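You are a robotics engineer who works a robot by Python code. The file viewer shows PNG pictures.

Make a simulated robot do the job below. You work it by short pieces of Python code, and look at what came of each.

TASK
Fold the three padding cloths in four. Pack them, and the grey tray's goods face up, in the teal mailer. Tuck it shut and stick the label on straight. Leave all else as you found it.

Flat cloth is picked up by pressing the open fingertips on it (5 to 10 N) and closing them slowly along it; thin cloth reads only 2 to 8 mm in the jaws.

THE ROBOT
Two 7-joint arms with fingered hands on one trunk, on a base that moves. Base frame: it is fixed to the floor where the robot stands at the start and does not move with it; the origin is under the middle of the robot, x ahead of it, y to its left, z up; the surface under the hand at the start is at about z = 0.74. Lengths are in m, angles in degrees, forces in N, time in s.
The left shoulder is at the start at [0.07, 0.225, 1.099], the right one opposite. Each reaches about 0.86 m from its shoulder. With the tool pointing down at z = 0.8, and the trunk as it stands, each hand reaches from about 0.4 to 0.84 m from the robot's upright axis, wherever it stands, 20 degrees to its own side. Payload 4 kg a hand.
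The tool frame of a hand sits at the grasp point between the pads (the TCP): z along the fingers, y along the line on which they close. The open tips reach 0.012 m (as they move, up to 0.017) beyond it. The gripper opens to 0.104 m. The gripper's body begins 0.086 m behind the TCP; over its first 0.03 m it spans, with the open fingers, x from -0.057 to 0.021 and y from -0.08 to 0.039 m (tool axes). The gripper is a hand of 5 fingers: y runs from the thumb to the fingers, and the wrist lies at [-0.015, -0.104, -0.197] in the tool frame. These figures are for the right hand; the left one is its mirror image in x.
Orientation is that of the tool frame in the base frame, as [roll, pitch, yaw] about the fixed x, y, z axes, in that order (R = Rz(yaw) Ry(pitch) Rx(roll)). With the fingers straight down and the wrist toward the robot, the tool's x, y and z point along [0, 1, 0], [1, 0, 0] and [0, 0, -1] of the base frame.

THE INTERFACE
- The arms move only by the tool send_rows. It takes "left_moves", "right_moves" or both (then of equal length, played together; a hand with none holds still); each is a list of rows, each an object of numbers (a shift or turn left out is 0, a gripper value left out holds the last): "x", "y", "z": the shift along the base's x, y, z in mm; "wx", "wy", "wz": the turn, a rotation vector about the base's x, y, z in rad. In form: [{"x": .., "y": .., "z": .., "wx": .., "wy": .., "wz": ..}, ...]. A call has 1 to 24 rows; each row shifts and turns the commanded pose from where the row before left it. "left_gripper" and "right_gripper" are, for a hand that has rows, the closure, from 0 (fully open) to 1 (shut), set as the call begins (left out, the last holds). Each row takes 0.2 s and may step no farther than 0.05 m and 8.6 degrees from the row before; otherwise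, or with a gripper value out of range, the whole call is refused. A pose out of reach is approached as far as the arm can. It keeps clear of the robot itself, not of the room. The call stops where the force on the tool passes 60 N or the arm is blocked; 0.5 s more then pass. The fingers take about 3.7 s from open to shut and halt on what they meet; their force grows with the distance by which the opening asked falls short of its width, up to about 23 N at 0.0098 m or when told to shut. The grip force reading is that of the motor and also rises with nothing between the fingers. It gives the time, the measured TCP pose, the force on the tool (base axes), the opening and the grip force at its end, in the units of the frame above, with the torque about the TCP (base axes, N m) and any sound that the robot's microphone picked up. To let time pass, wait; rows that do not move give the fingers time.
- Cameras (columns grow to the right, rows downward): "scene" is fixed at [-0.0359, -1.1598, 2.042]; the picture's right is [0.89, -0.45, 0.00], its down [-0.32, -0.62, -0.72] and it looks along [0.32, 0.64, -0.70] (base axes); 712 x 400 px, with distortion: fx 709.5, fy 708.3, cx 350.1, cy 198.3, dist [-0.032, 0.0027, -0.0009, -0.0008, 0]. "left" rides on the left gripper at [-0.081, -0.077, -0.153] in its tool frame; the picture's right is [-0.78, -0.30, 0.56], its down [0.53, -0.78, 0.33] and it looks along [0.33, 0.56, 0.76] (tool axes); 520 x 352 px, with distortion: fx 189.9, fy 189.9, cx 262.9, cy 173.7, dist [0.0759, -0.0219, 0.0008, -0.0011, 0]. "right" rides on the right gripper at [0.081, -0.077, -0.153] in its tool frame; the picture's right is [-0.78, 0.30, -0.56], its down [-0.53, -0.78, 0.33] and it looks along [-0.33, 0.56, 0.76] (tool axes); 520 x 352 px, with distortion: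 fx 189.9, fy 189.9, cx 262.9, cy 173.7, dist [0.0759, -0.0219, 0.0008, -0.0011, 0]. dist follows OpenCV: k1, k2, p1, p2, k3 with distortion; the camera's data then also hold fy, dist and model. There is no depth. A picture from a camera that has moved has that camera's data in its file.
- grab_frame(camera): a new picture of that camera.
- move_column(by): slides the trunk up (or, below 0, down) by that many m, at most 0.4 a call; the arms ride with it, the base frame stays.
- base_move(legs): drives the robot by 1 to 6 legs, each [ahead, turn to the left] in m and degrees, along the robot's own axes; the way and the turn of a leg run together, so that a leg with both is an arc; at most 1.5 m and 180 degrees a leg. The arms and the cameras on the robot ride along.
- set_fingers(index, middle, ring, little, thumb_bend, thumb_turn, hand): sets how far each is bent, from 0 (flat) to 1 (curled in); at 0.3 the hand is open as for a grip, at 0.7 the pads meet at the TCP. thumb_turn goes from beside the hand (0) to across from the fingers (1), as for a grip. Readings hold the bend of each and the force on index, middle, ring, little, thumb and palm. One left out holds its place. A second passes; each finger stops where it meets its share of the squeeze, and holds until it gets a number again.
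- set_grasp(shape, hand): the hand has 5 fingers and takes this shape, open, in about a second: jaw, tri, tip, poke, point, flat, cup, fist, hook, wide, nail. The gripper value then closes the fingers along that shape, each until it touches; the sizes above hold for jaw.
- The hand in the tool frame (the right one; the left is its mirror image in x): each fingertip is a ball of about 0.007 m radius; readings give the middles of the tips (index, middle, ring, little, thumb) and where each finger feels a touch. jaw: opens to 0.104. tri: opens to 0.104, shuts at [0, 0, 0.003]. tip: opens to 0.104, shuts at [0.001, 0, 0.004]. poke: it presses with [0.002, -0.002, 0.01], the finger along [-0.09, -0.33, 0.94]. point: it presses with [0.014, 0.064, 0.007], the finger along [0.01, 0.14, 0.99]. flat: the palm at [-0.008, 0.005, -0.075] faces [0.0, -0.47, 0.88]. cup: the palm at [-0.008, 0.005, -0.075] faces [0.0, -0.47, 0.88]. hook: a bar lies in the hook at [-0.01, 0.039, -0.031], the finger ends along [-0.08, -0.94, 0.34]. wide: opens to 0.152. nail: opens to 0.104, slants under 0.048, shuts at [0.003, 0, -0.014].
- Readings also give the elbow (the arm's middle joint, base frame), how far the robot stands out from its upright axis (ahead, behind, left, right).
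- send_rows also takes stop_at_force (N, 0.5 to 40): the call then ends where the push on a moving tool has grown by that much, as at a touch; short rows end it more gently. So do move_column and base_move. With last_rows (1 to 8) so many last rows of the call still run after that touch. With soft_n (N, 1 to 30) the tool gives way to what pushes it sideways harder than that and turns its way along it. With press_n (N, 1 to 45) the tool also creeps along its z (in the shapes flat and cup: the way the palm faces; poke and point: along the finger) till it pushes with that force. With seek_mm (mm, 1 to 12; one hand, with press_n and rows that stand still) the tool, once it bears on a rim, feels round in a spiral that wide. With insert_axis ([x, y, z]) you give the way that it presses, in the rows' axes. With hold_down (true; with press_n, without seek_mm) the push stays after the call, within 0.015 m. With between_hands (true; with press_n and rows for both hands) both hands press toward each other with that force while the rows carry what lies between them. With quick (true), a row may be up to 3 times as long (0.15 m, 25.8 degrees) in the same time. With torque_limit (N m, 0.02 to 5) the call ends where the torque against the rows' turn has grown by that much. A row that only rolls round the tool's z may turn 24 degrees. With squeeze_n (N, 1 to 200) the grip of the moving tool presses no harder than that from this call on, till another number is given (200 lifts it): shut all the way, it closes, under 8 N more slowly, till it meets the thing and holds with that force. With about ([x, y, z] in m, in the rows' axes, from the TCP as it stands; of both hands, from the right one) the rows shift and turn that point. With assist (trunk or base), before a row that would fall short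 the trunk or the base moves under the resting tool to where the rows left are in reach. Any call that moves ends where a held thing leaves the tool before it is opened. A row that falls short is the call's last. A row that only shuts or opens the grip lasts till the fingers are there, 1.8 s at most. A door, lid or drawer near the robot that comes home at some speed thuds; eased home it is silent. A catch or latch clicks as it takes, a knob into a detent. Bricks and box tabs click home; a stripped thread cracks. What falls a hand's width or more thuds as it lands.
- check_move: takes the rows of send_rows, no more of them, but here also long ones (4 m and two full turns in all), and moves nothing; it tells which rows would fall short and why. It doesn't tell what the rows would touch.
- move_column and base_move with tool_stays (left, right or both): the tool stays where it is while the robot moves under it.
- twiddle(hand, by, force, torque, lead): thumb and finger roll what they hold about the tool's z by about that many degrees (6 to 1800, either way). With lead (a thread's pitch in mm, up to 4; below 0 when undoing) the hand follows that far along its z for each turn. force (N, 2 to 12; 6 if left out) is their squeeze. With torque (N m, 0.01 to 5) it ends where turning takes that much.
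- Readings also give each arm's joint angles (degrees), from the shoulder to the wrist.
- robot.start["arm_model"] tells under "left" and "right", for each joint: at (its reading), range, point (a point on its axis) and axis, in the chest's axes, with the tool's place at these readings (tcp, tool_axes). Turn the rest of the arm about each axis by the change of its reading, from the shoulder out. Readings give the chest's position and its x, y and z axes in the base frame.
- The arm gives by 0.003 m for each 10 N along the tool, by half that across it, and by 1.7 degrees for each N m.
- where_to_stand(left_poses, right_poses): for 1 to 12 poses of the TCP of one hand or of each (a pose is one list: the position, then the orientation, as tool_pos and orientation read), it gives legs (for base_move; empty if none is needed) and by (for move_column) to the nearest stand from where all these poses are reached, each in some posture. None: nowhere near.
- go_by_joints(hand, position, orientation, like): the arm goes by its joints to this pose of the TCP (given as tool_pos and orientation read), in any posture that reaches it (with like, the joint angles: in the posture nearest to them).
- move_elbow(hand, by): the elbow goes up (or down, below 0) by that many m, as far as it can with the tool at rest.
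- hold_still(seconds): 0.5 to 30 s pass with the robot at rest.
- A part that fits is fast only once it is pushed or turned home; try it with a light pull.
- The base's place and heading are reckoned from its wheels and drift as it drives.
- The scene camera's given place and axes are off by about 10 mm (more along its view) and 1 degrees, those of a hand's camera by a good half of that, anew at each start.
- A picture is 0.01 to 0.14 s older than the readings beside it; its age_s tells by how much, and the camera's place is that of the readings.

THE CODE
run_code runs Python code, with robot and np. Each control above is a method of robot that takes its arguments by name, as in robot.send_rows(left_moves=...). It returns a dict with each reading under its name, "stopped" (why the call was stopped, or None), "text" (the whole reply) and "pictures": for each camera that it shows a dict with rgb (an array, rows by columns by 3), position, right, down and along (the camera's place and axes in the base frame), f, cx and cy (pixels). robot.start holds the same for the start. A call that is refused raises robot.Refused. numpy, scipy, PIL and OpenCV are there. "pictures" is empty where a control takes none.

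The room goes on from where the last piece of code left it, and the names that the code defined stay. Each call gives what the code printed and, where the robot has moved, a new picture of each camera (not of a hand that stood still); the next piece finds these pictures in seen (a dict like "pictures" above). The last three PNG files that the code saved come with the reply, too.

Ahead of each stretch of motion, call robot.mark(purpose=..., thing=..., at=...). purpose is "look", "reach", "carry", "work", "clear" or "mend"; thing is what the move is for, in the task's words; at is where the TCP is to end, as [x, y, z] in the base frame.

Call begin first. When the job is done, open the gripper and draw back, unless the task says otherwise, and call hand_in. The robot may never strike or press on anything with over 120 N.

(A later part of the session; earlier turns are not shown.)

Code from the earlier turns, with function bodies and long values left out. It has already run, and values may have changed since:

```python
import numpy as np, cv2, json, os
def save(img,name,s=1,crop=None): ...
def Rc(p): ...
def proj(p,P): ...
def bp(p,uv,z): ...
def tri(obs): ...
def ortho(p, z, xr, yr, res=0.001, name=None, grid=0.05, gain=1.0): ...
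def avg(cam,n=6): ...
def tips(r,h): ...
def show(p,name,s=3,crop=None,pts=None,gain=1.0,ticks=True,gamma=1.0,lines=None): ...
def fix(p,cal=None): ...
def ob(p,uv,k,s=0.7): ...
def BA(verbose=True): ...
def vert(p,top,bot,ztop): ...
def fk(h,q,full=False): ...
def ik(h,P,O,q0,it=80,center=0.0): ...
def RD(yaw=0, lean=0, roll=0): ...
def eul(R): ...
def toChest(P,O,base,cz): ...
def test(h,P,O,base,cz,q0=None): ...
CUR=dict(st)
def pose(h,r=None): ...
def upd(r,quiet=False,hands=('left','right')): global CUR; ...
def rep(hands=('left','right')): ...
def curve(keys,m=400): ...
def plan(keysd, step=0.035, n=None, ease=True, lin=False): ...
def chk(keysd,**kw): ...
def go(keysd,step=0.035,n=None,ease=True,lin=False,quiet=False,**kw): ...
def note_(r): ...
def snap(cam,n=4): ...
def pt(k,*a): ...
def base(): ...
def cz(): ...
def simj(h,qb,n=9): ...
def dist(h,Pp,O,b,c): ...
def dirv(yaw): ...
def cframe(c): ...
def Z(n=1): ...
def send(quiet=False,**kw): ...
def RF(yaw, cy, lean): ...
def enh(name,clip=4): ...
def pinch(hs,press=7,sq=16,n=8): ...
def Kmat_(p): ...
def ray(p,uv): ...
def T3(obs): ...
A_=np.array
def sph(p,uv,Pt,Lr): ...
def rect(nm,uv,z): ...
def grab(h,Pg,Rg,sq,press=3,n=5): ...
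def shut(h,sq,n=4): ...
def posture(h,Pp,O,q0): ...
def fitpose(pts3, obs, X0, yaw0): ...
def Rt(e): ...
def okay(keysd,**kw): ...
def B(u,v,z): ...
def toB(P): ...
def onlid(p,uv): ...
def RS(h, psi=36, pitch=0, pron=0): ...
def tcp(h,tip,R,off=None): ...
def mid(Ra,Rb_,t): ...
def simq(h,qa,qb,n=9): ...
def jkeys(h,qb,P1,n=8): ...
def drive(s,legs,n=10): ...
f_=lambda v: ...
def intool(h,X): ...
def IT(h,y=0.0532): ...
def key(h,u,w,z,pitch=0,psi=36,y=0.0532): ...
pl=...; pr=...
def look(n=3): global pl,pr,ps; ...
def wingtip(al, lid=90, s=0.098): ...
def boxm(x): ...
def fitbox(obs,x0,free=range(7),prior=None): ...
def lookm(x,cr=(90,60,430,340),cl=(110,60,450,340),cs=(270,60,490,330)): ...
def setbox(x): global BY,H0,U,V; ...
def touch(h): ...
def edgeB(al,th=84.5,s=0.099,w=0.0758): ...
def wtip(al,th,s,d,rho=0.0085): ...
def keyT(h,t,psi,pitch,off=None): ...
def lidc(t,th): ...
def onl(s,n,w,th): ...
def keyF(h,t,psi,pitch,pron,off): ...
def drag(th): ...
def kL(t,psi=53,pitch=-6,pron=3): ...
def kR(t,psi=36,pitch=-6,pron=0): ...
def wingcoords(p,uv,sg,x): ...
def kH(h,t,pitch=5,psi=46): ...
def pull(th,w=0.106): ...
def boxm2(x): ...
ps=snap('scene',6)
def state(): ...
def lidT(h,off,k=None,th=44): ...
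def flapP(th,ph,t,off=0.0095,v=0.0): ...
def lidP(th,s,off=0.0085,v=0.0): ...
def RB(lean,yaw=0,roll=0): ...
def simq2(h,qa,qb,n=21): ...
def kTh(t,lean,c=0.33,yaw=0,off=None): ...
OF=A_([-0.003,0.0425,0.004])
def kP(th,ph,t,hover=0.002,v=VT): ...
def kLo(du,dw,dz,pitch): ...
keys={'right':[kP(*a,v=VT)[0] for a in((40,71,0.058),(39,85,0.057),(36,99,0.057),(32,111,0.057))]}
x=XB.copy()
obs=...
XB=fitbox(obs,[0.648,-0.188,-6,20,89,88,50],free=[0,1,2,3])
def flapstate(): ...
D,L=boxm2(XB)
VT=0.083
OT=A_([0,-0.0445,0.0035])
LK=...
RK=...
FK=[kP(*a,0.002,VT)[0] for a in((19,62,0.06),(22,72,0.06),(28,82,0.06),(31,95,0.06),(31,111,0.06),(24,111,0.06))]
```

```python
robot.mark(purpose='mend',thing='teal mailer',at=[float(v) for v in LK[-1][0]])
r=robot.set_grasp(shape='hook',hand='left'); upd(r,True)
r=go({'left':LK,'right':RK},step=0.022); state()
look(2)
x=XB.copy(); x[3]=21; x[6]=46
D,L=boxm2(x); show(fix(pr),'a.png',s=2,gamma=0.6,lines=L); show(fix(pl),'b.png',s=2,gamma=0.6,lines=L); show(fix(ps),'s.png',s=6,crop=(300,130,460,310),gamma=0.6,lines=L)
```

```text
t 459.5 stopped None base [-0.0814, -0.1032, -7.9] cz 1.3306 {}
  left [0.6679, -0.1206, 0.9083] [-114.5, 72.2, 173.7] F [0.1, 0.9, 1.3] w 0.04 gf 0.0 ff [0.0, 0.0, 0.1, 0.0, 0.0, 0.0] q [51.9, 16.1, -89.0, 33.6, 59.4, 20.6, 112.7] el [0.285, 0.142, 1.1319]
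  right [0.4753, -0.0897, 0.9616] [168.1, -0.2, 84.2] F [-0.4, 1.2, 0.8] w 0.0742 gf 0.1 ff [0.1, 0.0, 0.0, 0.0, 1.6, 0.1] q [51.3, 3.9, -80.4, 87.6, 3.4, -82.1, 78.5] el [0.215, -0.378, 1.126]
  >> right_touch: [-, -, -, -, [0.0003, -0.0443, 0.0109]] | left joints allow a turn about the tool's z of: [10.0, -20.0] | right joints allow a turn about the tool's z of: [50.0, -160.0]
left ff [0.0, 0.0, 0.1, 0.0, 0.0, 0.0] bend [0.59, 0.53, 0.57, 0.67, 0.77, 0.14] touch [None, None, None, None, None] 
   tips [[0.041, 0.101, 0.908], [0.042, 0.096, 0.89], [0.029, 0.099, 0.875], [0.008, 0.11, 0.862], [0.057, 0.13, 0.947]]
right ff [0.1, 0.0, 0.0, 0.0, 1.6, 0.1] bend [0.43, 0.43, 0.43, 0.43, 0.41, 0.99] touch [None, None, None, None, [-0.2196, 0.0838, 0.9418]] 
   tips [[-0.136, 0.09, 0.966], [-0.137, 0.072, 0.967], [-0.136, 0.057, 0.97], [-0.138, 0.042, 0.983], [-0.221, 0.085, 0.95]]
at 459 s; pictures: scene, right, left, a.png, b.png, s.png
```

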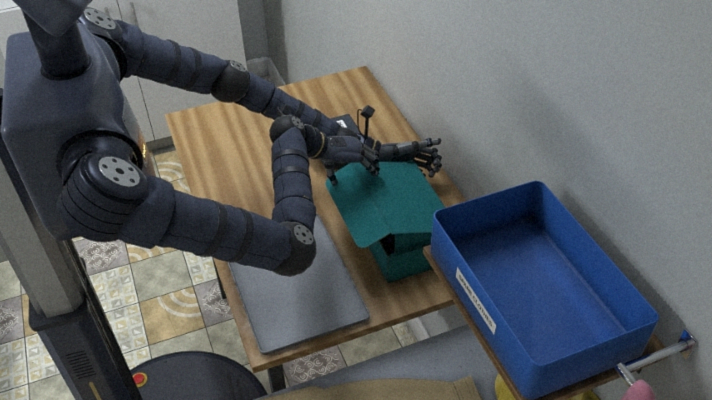

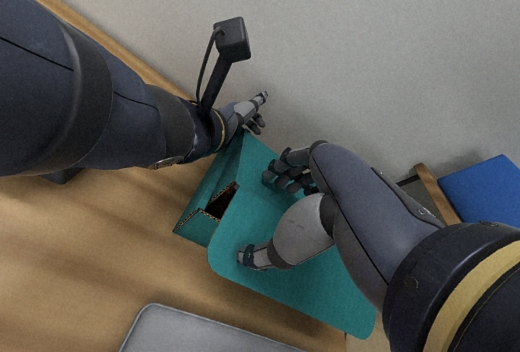

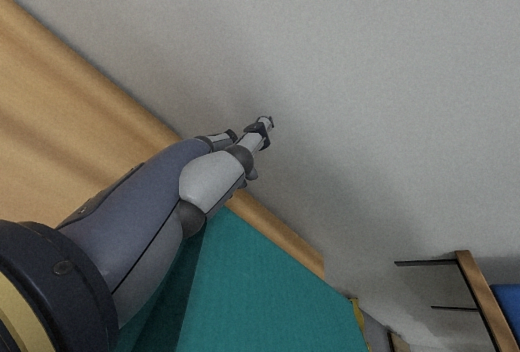

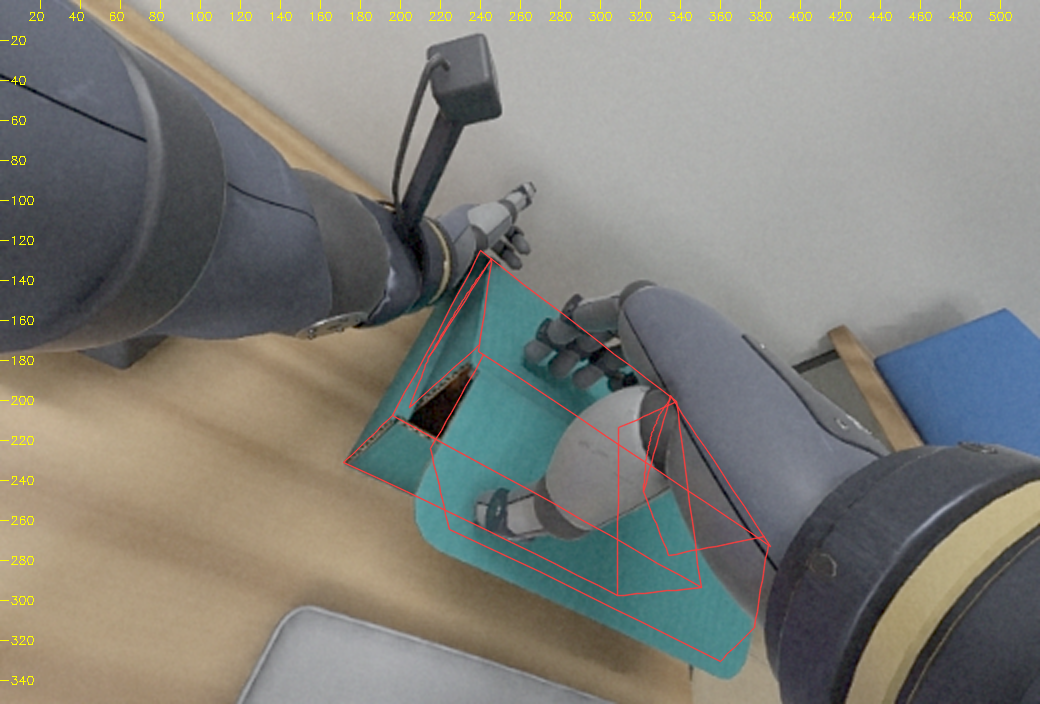

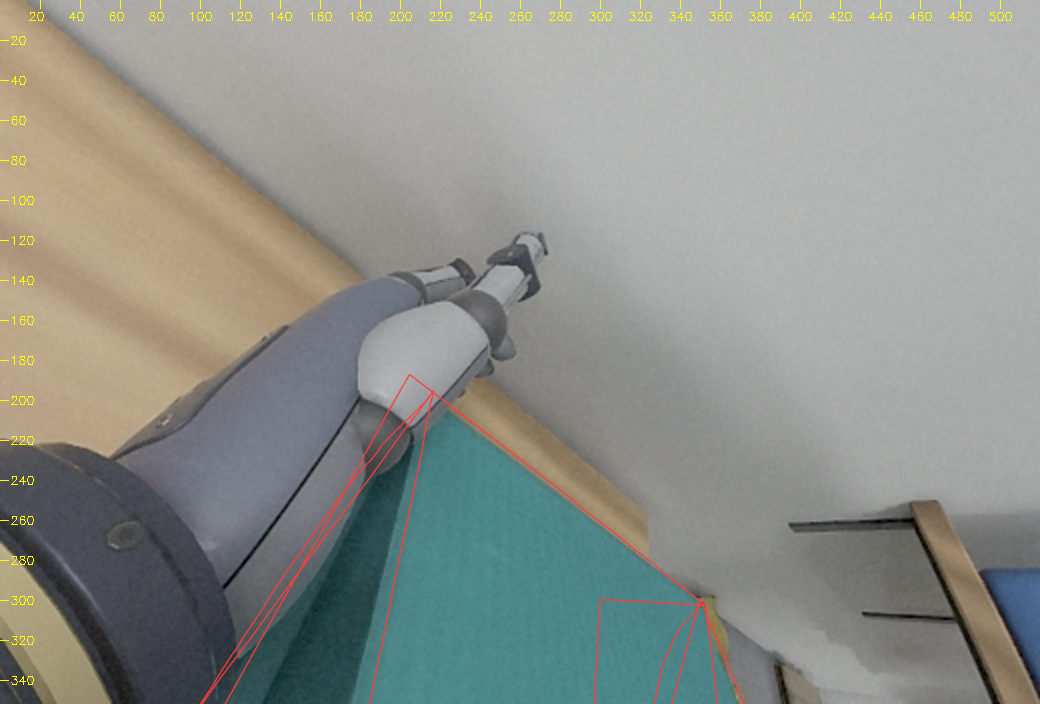

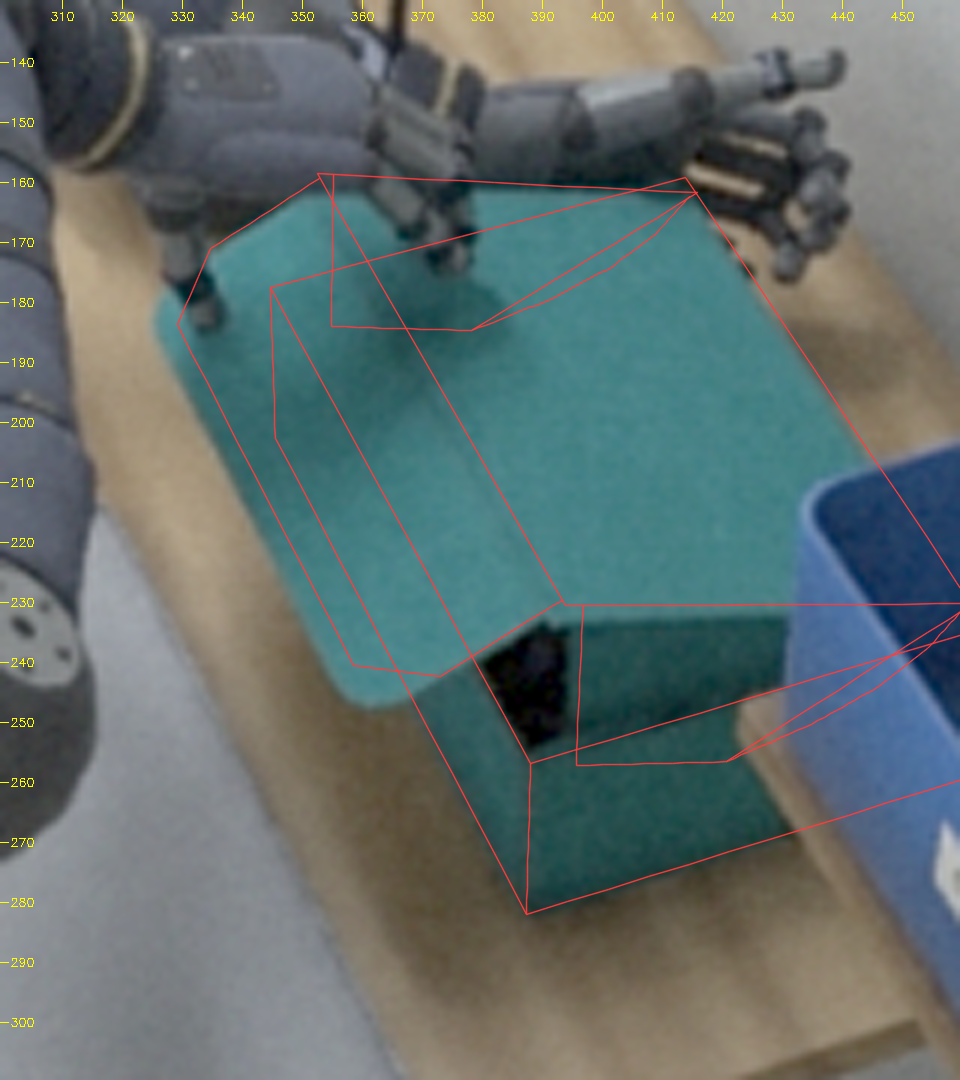

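```python
keys={'right':[kP(*a,0.003,VT)[0] for a in((19.5,51,0.056),(20.5,63,0.055),(24,75,0.054))]}
robot.mark(purpose='work',thing='teal mailer tuck flap',at=[float(v) for v in keys['right'][-1][0]])
r=go(keys,step=0.009); state()
look(1)
x=XB.copy(); x[3]=24; x[6]=75
D,L=boxm2(x); show(fix(pr),'a.png',s=4,crop=(150,110,400,352),gamma=0.6,lines=L); show(fix(pl),'b.png',s=2,gamma=0.6,lines=L); show(fix(ps),'s.png',s=6,crop=(300,130,460,310),gamma=0.6,lines=L)
```

```text
t 461.3 stopped None base [-0.0814, -0.1032, -7.9] cz 1.3303 {}
  right [0.4935, -0.0923, 0.959] [159.2, 0.1, 84.3] F [-1.7, 1.9, 1.1] w 0.073 gf 0.1 ff [0.0, 0.0, 0.0, 0.0, 2.9, 0.0] q [51.0, 4.1, -84.3, 85.7, -6.2, -78.9, 83.8] el [0.213, -0.379, 1.124]
  >> left_touch: [-, -, -, [0.0475, 0.0162, -0.032], -] | right_touch: [-, -, -, -, [0.0009, -0.045, 0.0108]] | right joints allow a turn about the tool's z of: [50.0, -80.0]
left ff [0.1, 0.1, 0.0, 0.5, 0.0, 0.1] bend [0.59, 0.53, 0.57, 0.68, 0.77, 0.14] touch [None, None, None, [0.0037, 0.1084, 0.8629], None] 
   tips [[0.041, 0.101, 0.909], [0.042, 0.096, 0.89], [0.03, 0.099, 0.876], [0.009, 0.109, 0.862], [0.057, 0.13, 0.947]]
right ff [0.0, 0.0, 0.0, 0.0, 2.9, 0.0] bend [0.43, 0.43, 0.43, 0.43, 0.41, 0.99] touch [None, None, None, None, [-0.1984, 0.0835, 0.9329]] 
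   tips [[-0.119, 0.089, 0.97], [-0.12, 0.072, 0.971], [-0.119, 0.056, 0.974], [-0.124, 0.041, 0.987], [-0.2, 0.084, 0.941]]
at 461 s; pictures: scene, right, a.png, b.png, s.png
```

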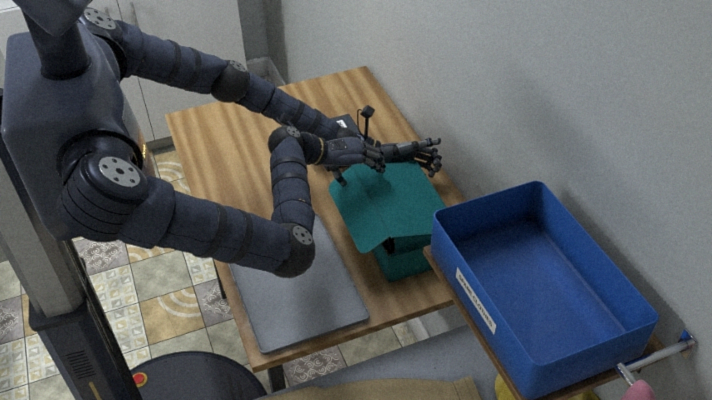

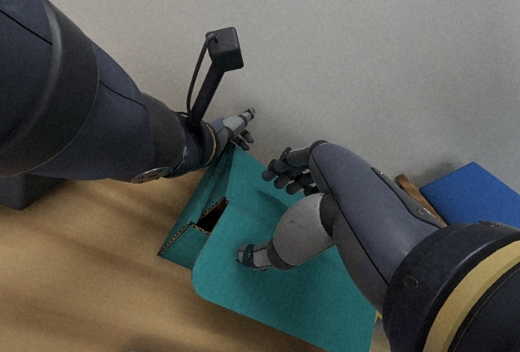

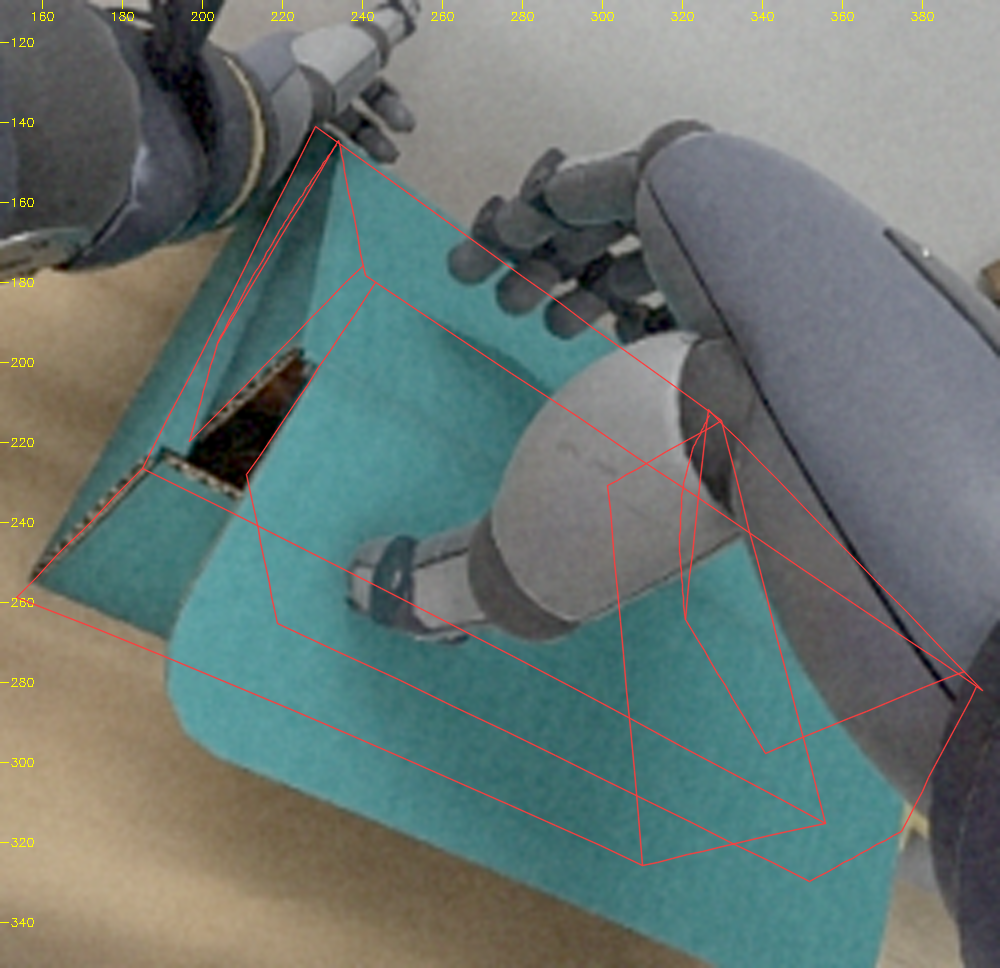

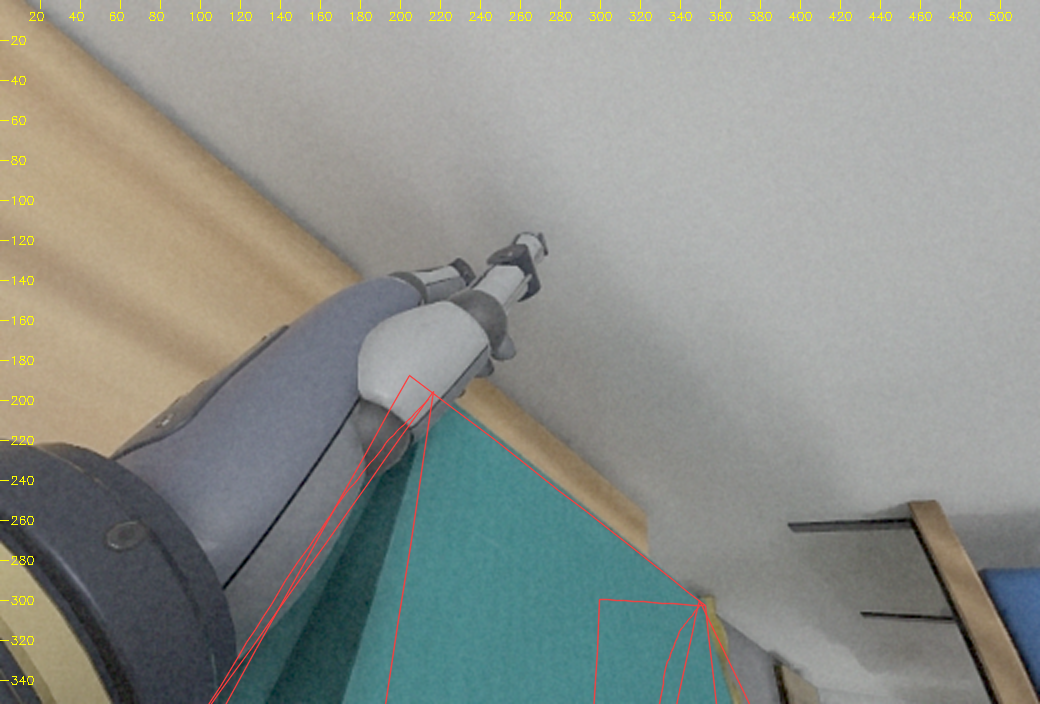

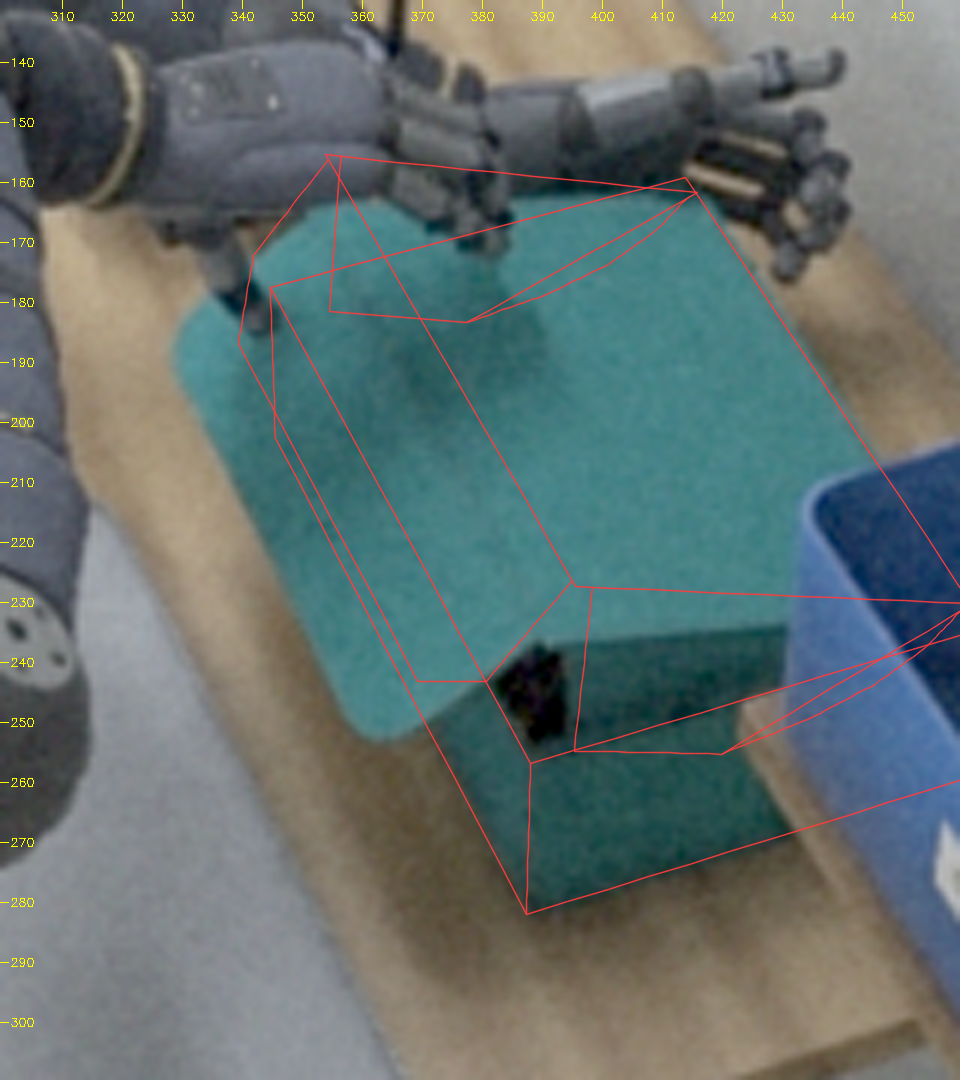

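```python
OFo=A_([-0.003,0.059,0.0035]); OTo=A_([0,-0.06,0.002])
def kFi(u,z,lean,v=None,off=None):
    R=RB(lean); return (B(u,VT-0.003 if v is None else v,z)-R@(OFo if off is None else off),R)
keys={'right':[kFi(-0.112,0.968,9),kFi(-0.130,0.961,1),kFi(-0.147,0.9585,3),kFi(-0.147,0.9585,10)]}
for k in keys['right']: print(toB(k[0]+k[1]@OTo))
if okay(keys,step=0.012):
    robot.mark(purpose='mend',thing='teal mailer tuck flap',at=[float(v) for v in keys['right'][-1][0]])
    r=go(keys,step=0.012,right_gripper=0.0); state(); print(CUR['right_fingertips'])
look(3)
x=XB.copy(); x[3]=17; x[6]=28
D,L=boxm2(x); show(fix(pr),'a.png',s=4,crop=(150,110,400,352),gamma=0.6,lines=L); show(fix(ps),'b.png',s=8,crop=(300,140,420,270),gamma=0.6); show(fix(ps),'s.png',s=6,crop=(300,130,460,310),gamma=0.6,lines=L)
```

```text
[[-0.2298  0.083   0.9509]]
[[-0.249   0.083   0.9604]]
[[-0.2659  0.083   0.9538]]
[[-0.2645  0.083   0.9393]]
15 rows: every row is in reach

t 464.7 stopped None base [-0.0814, -0.1032, -7.9] cz 1.3312 {}
  right [0.4494, -0.0874, 0.9513] [169.7, 0.1, 83.9] F [1.2, 0.3, 1.0] w 0.1018 gf 0.1 ff [0.1, 1.3, 0.0, 0.0, 0.1, 0.0] q [49.5, 4.4, -81.8, 90.7, 3.0, -85.1, 80.0] el [0.208, -0.38, 1.119]
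  >> right_touch: [-, [-0.0112, 0.0573, 0.0093], -, -, -] | right joints allow a turn about the tool's z of: [50.0, -170.0]
left ff [0.1, 0.1, 0.0, 0.1, 0.1, 0.1] bend [0.59, 0.53, 0.57, 0.67, 0.77, 0.14] touch [None, None, None, None, None] 
   tips [[0.042, 0.101, 0.908], [0.042, 0.096, 0.89], [0.03, 0.099, 0.875], [0.009, 0.108, 0.862], [0.058, 0.13, 0.947]]
right ff [0.1, 1.3, 0.0, 0.0, 0.1, 0.0] bend [0.31, 0.3, 0.3, 0.31, 0.3, 0.97] touch [None, [-0.1465, 0.0717, 0.9524], None, None, None] 
   tips [[-0.146, 0.09, 0.959], [-0.146, 0.072, 0.958], [-0.147, 0.056, 0.962], [-0.153, 0.039, 0.98], [-0.262, 0.083, 0.939]]
[[0.0067, 0.0594, 0.0032], [-0.011, 0.0592, 0.0036], [-0.027, 0.059, 0.0002], [-0.0435, 0.0561, -0.0187], [0.0, -0.0589, 0.0016]]
at 465 s; pictures: scene, right, a.png, b.png, s.png
```

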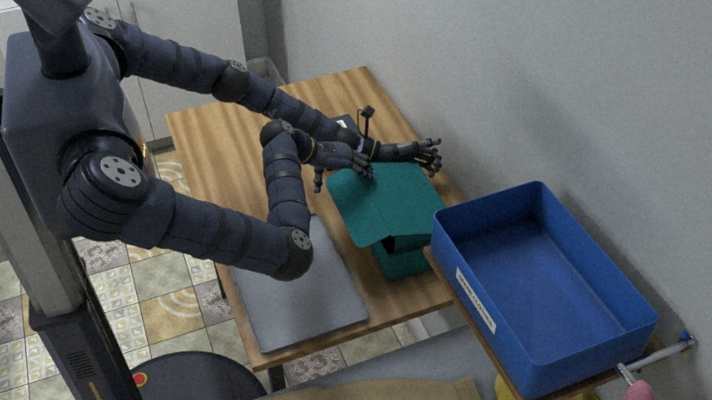

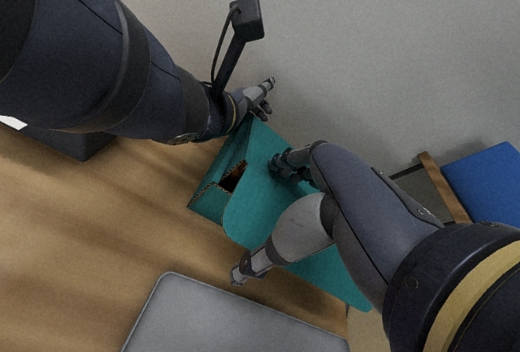

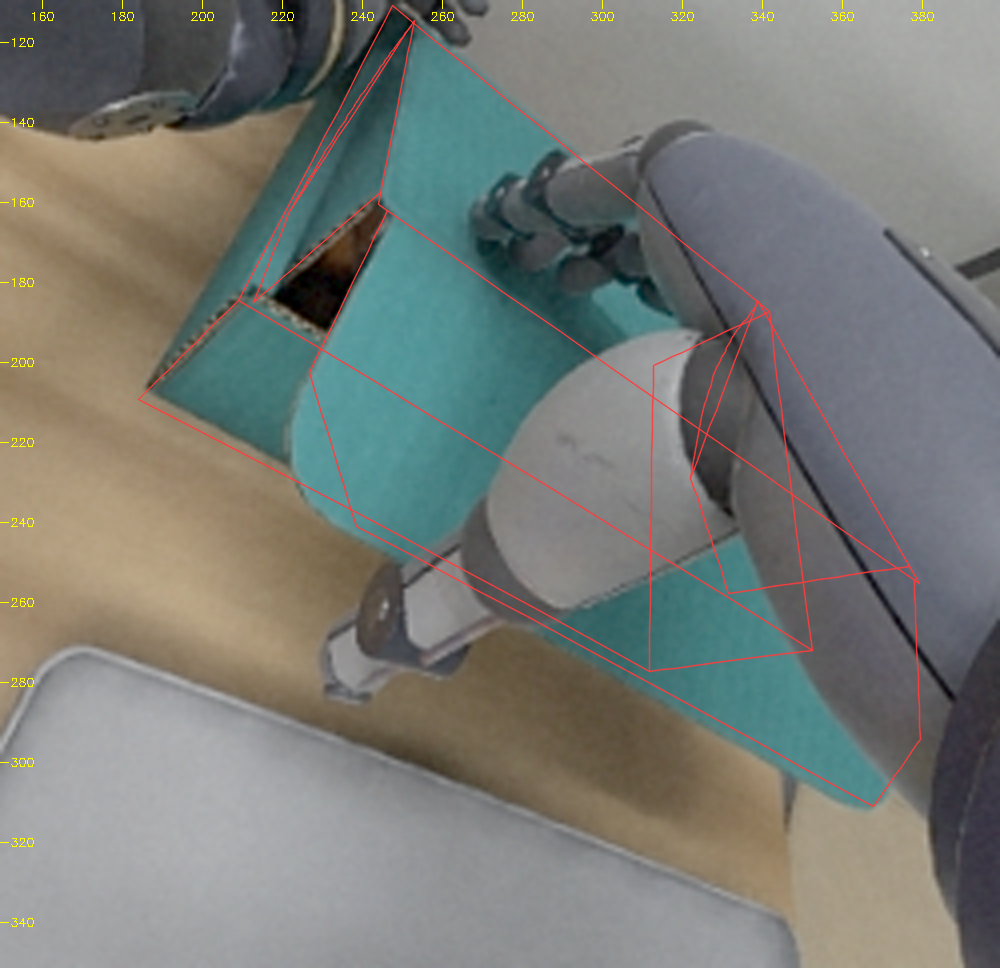

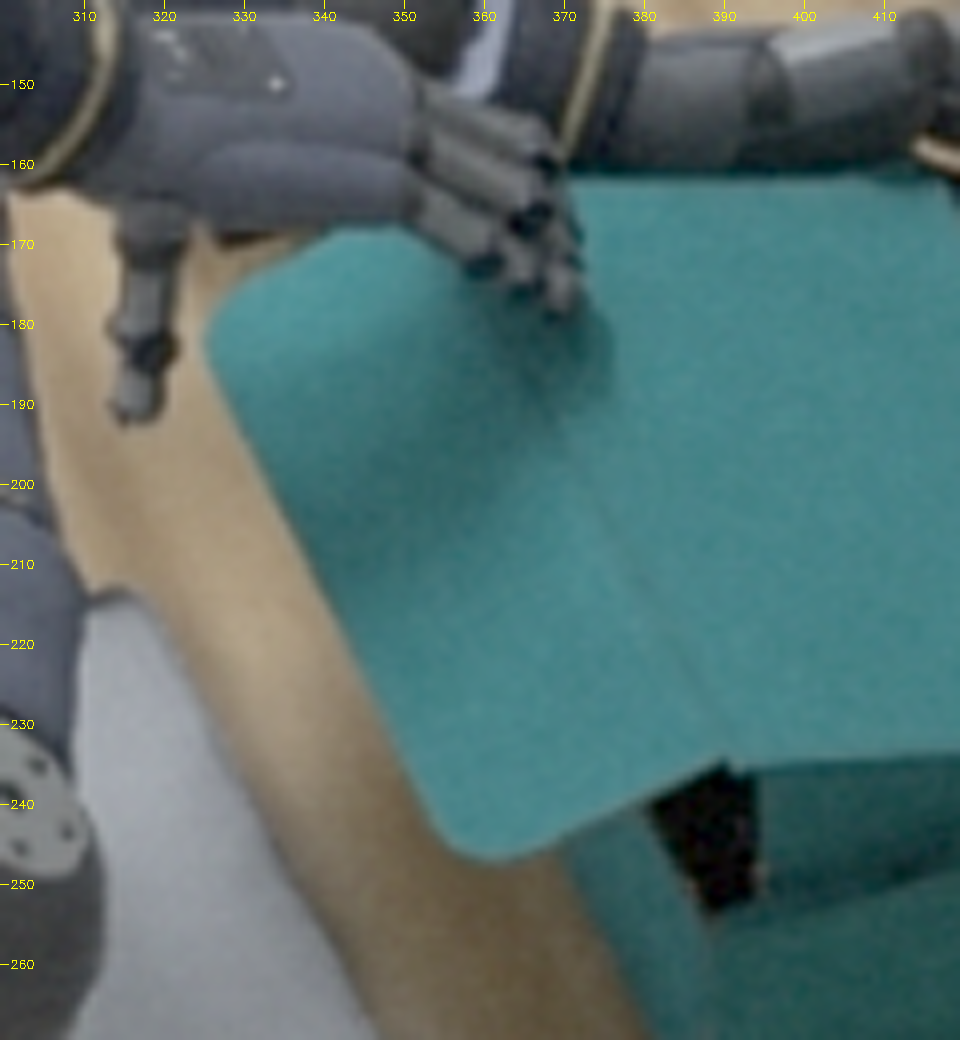

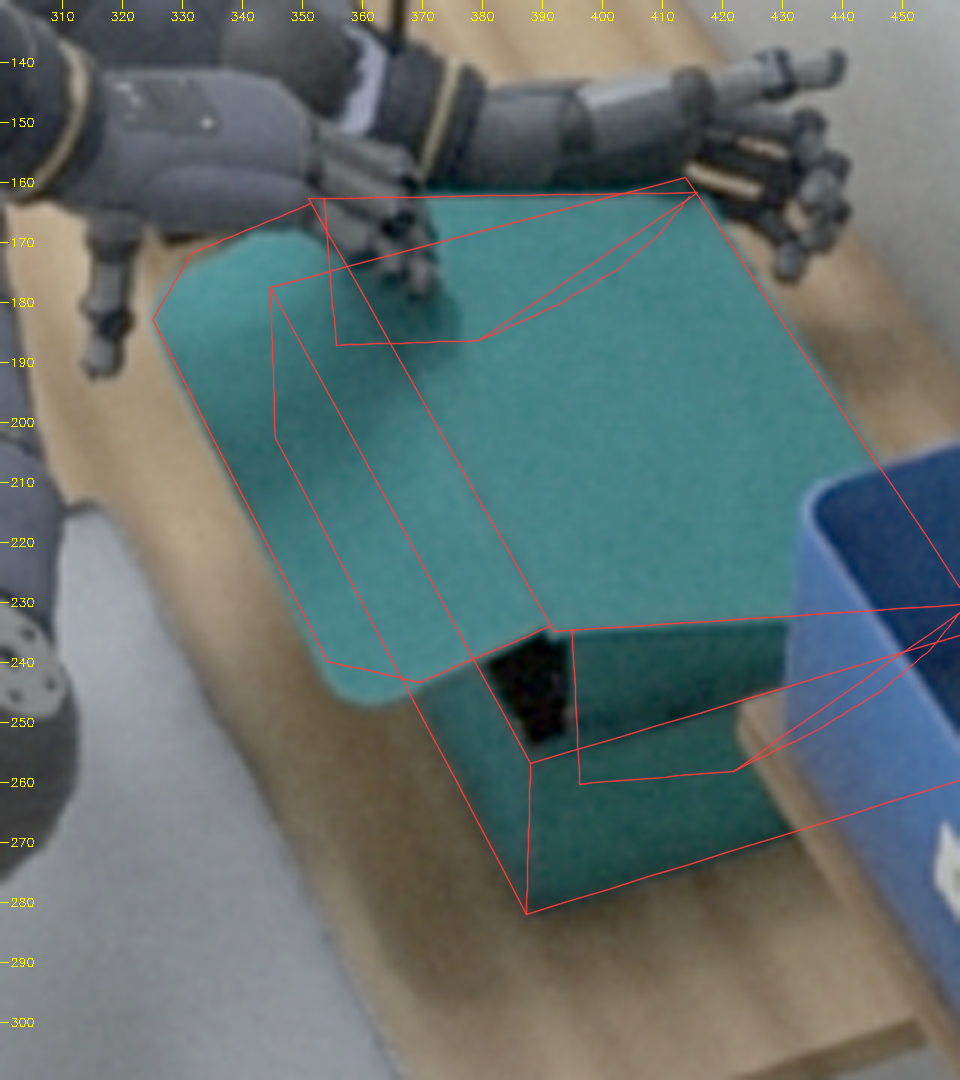

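```python
import inspect
state()
look()
x=XB.copy(); x[3]=17; x[6]=29
D,L=boxm2(x)
show(fix(pr),'a.png',s=3,crop=(90,60,430,340),gamma=0.7,lines=L)
print(CUR['right_tool_pos'],CUR['right_orientation'],CUR['left_tool_pos'])
```

```text
left ff [0.1, 0.1, 0.0, 0.1, 0.1, 0.1] bend [0.59, 0.53, 0.57, 0.67, 0.77, 0.14] touch [None, None, None, None, None] 
   tips [[0.042, 0.101, 0.908], [0.042, 0.096, 0.89], [0.03, 0.099, 0.875], [0.009, 0.108, 0.862], [0.058, 0.13, 0.947]]
right ff [0.1, 1.3, 0.0, 0.0, 0.1, 0.0] bend [0.31, 0.3, 0.3, 0.31, 0.3, 0.97] touch [None, [-0.1465, 0.0717, 0.9524], None, None, None] 
   tips [[-0.146, 0.09, 0.959], [-0.146, 0.072, 0.958], [-0.147, 0.056, 0.962], [-0.153, 0.039, 0.98], [-0.262, 0.083, 0.939]]
[0.4494, -0.0874, 0.9513] [169.7, 0.1, 83.9] [0.6684, -0.1207, 0.9083]
at 465 s; pictures: b.png, s.png, a.png
```

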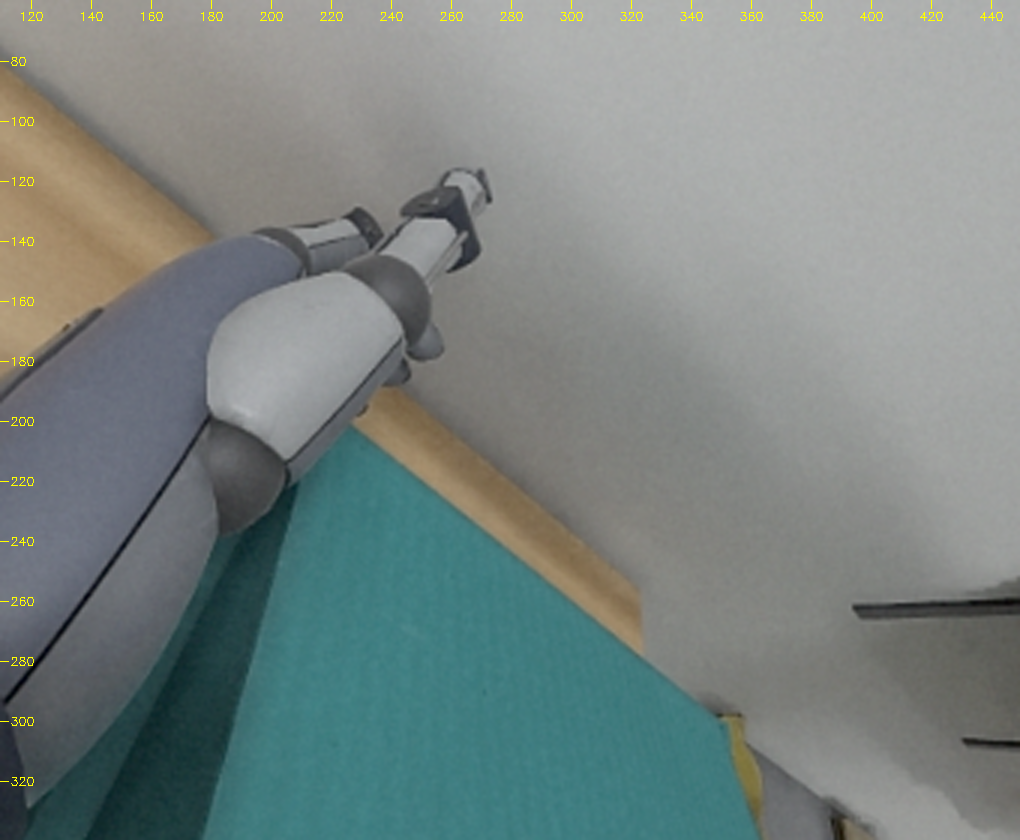

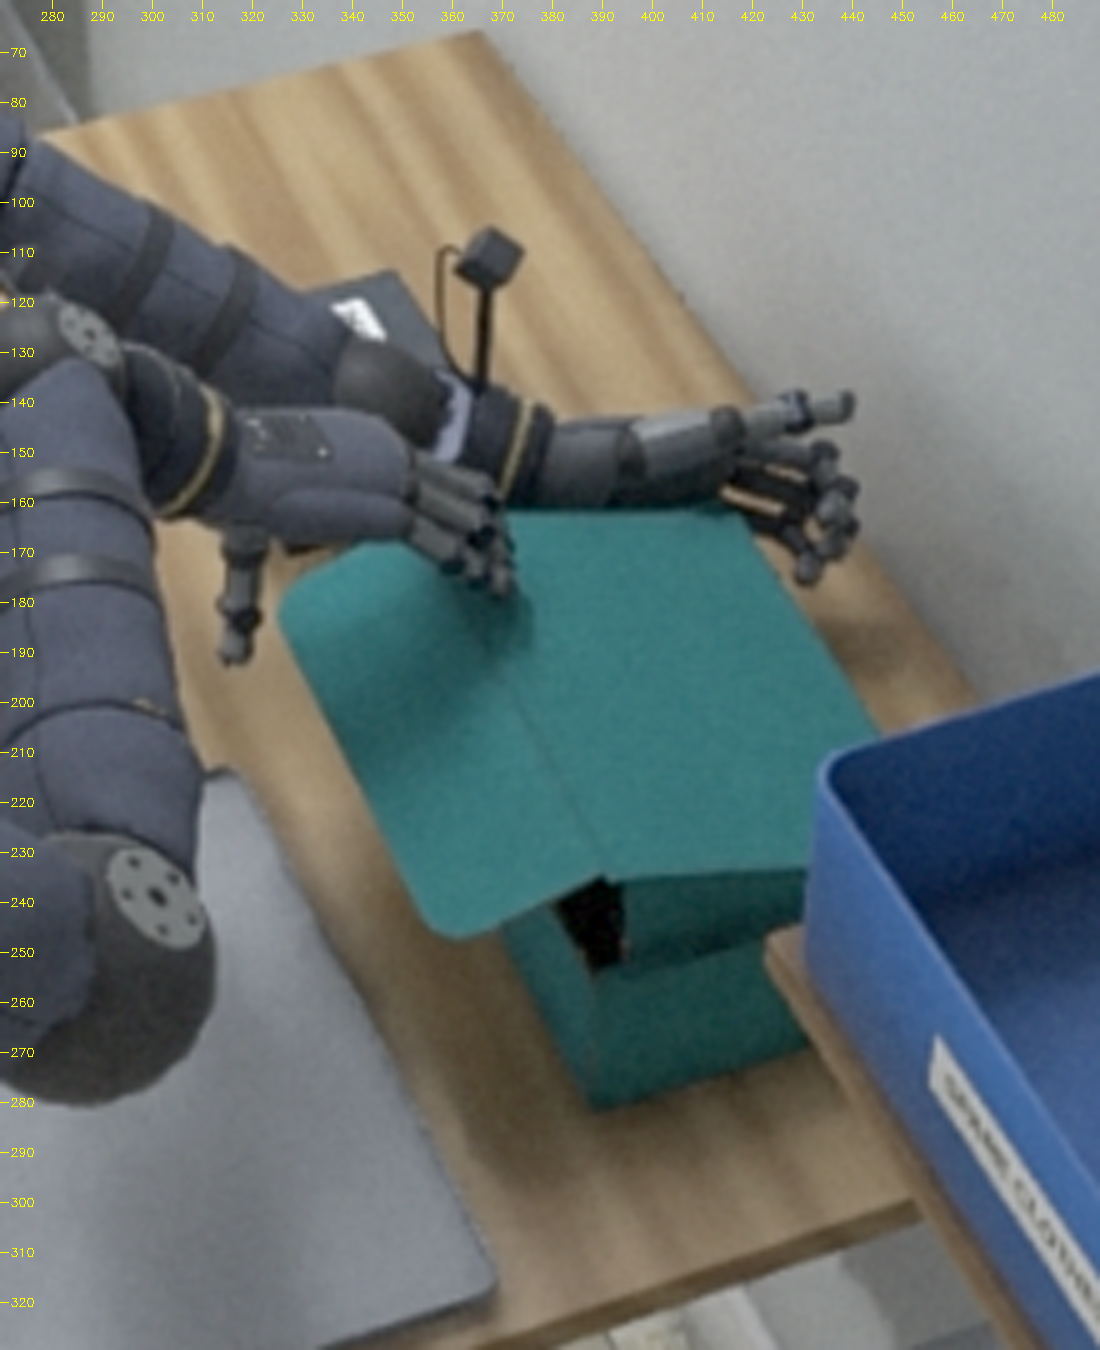

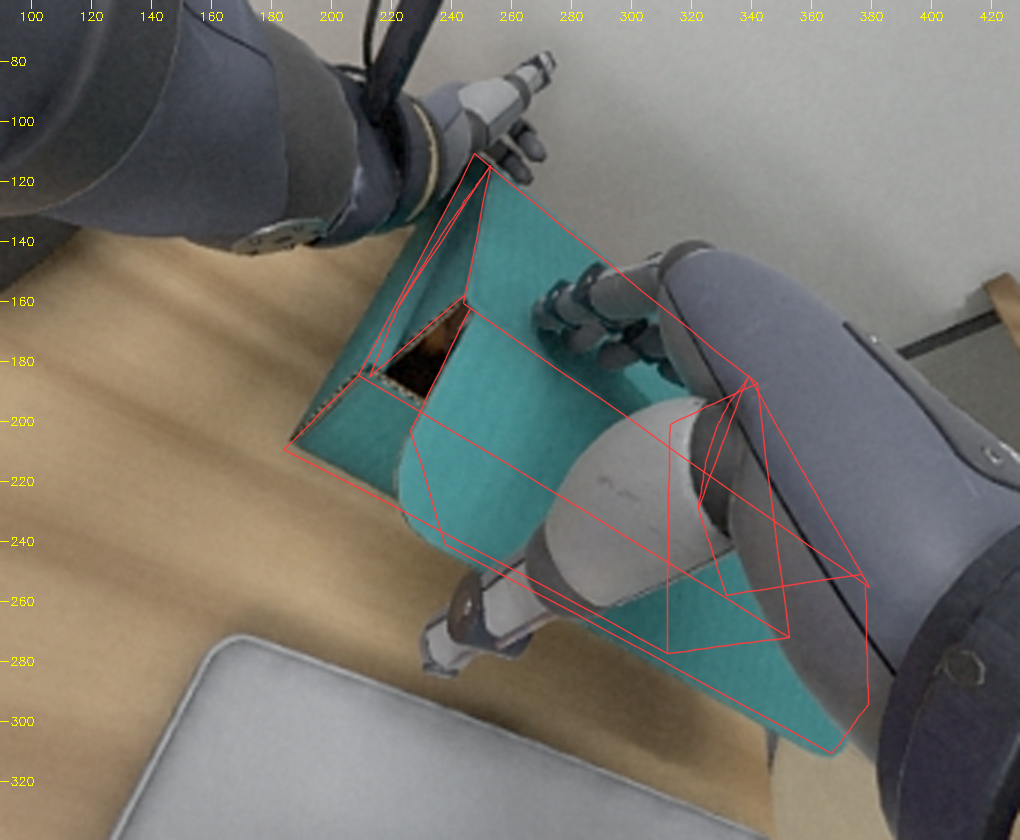

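```python
def keyE(th,ph,dz=-0.003,hover=0.002,du=-0.009,v=VT,G=0.119):
    E=flapP(th,ph,0.079,0,v); T=E+A_([du,0,dz])
    s_,n_=lidc(T,th); dn=n_+0.0085+hover; ds=np.sqrt(G**2-dn**2)
    lean=np.degrees(np.arctan2(dn,ds))-th
    return kTh(T,lean,off=OTo),round(lean,1),round(s_-ds,3),T.round(4)
seq=[(17,29),(20,40),(24,51),(28,63),(31,75)]
K=[]
for th,ph in seq:
    k,l,s_,T=keyE(th,ph,hover=0.0 if th==17 else 0.002); K.append(k); print(th,ph,l,s_,T)
if okay({'right':K},step=0.007):
    robot.mark(purpose='work',thing='mailer tuck flap',at=K[-1][0].round(3).tolist())
    r=go({'right':K},step=0.007,stop_at_force=14)
    state(); look()
    x=XB.copy(); x[3]=31; x[6]=75
    show(fix(pr),'a.png',s=3,crop=(90,60,430,340),gamma=0.7,lines=boxm2(x)[1])
```

```text
17 29 9.1 0.144 [-0.2527  0.083   0.9364]
20 40 14.4 0.144 [-0.2467  0.083   0.9345]
24 51 17.1 0.141 [-0.2383  0.083   0.9369]
28 63 19.5 0.136 [-0.2273  0.083   0.9384]
31 75 21.2 0.128 [-0.215   0.083   0.9367]
13 rows: every row is in reach

t 468.0 stopped None base [-0.0814, -0.1032, -7.9] cz 1.3312 {}
  right [0.4928, -0.0917, 0.9611] [159.3, 0.0, 84.4] F [-3.7, 0.1, -0.9] w 0.096 gf 0.0 ff [0.2, 0.3, 0.1, 0.0, 4.4, 0.0] q [51.0, 4.2, -84.2, 86.0, -6.2, -78.9, 83.7] el [0.213, -0.38, 1.125]
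  >> left_touch: [-, -, -, [0.048, 0.0185, -0.0321], -] | right_touch: [-, -, -, -, [0.0003, -0.0497, -0.0146]] | right joints allow a turn about the tool's z of: [50.0, -80.0]
left ff [0.0, 0.0, 0.0, 3.0, 0.1, 0.0] bend [0.59, 0.53, 0.57, 0.67, 0.77, 0.14] touch [None, None, None, [0.0056, 0.1093, 0.8621], None] 
   tips [[0.041, 0.101, 0.909], [0.042, 0.096, 0.891], [0.03, 0.099, 0.876], [0.009, 0.109, 0.862], [0.057, 0.13, 0.948]]
right ff [0.2, 0.3, 0.1, 0.0, 4.4, 0.0] bend [0.31, 0.3, 0.3, 0.31, 0.34, 0.97] touch [None, None, None, None, [-0.2126, 0.0833, 0.9572]] 
   tips [[-0.106, 0.09, 0.98], [-0.104, 0.072, 0.979], [-0.106, 0.056, 0.982], [-0.115, 0.04, 0.998], [-0.217, 0.083, 0.939]]
at 469 s; pictures: scene, right, b.png, s.png, a.png
```

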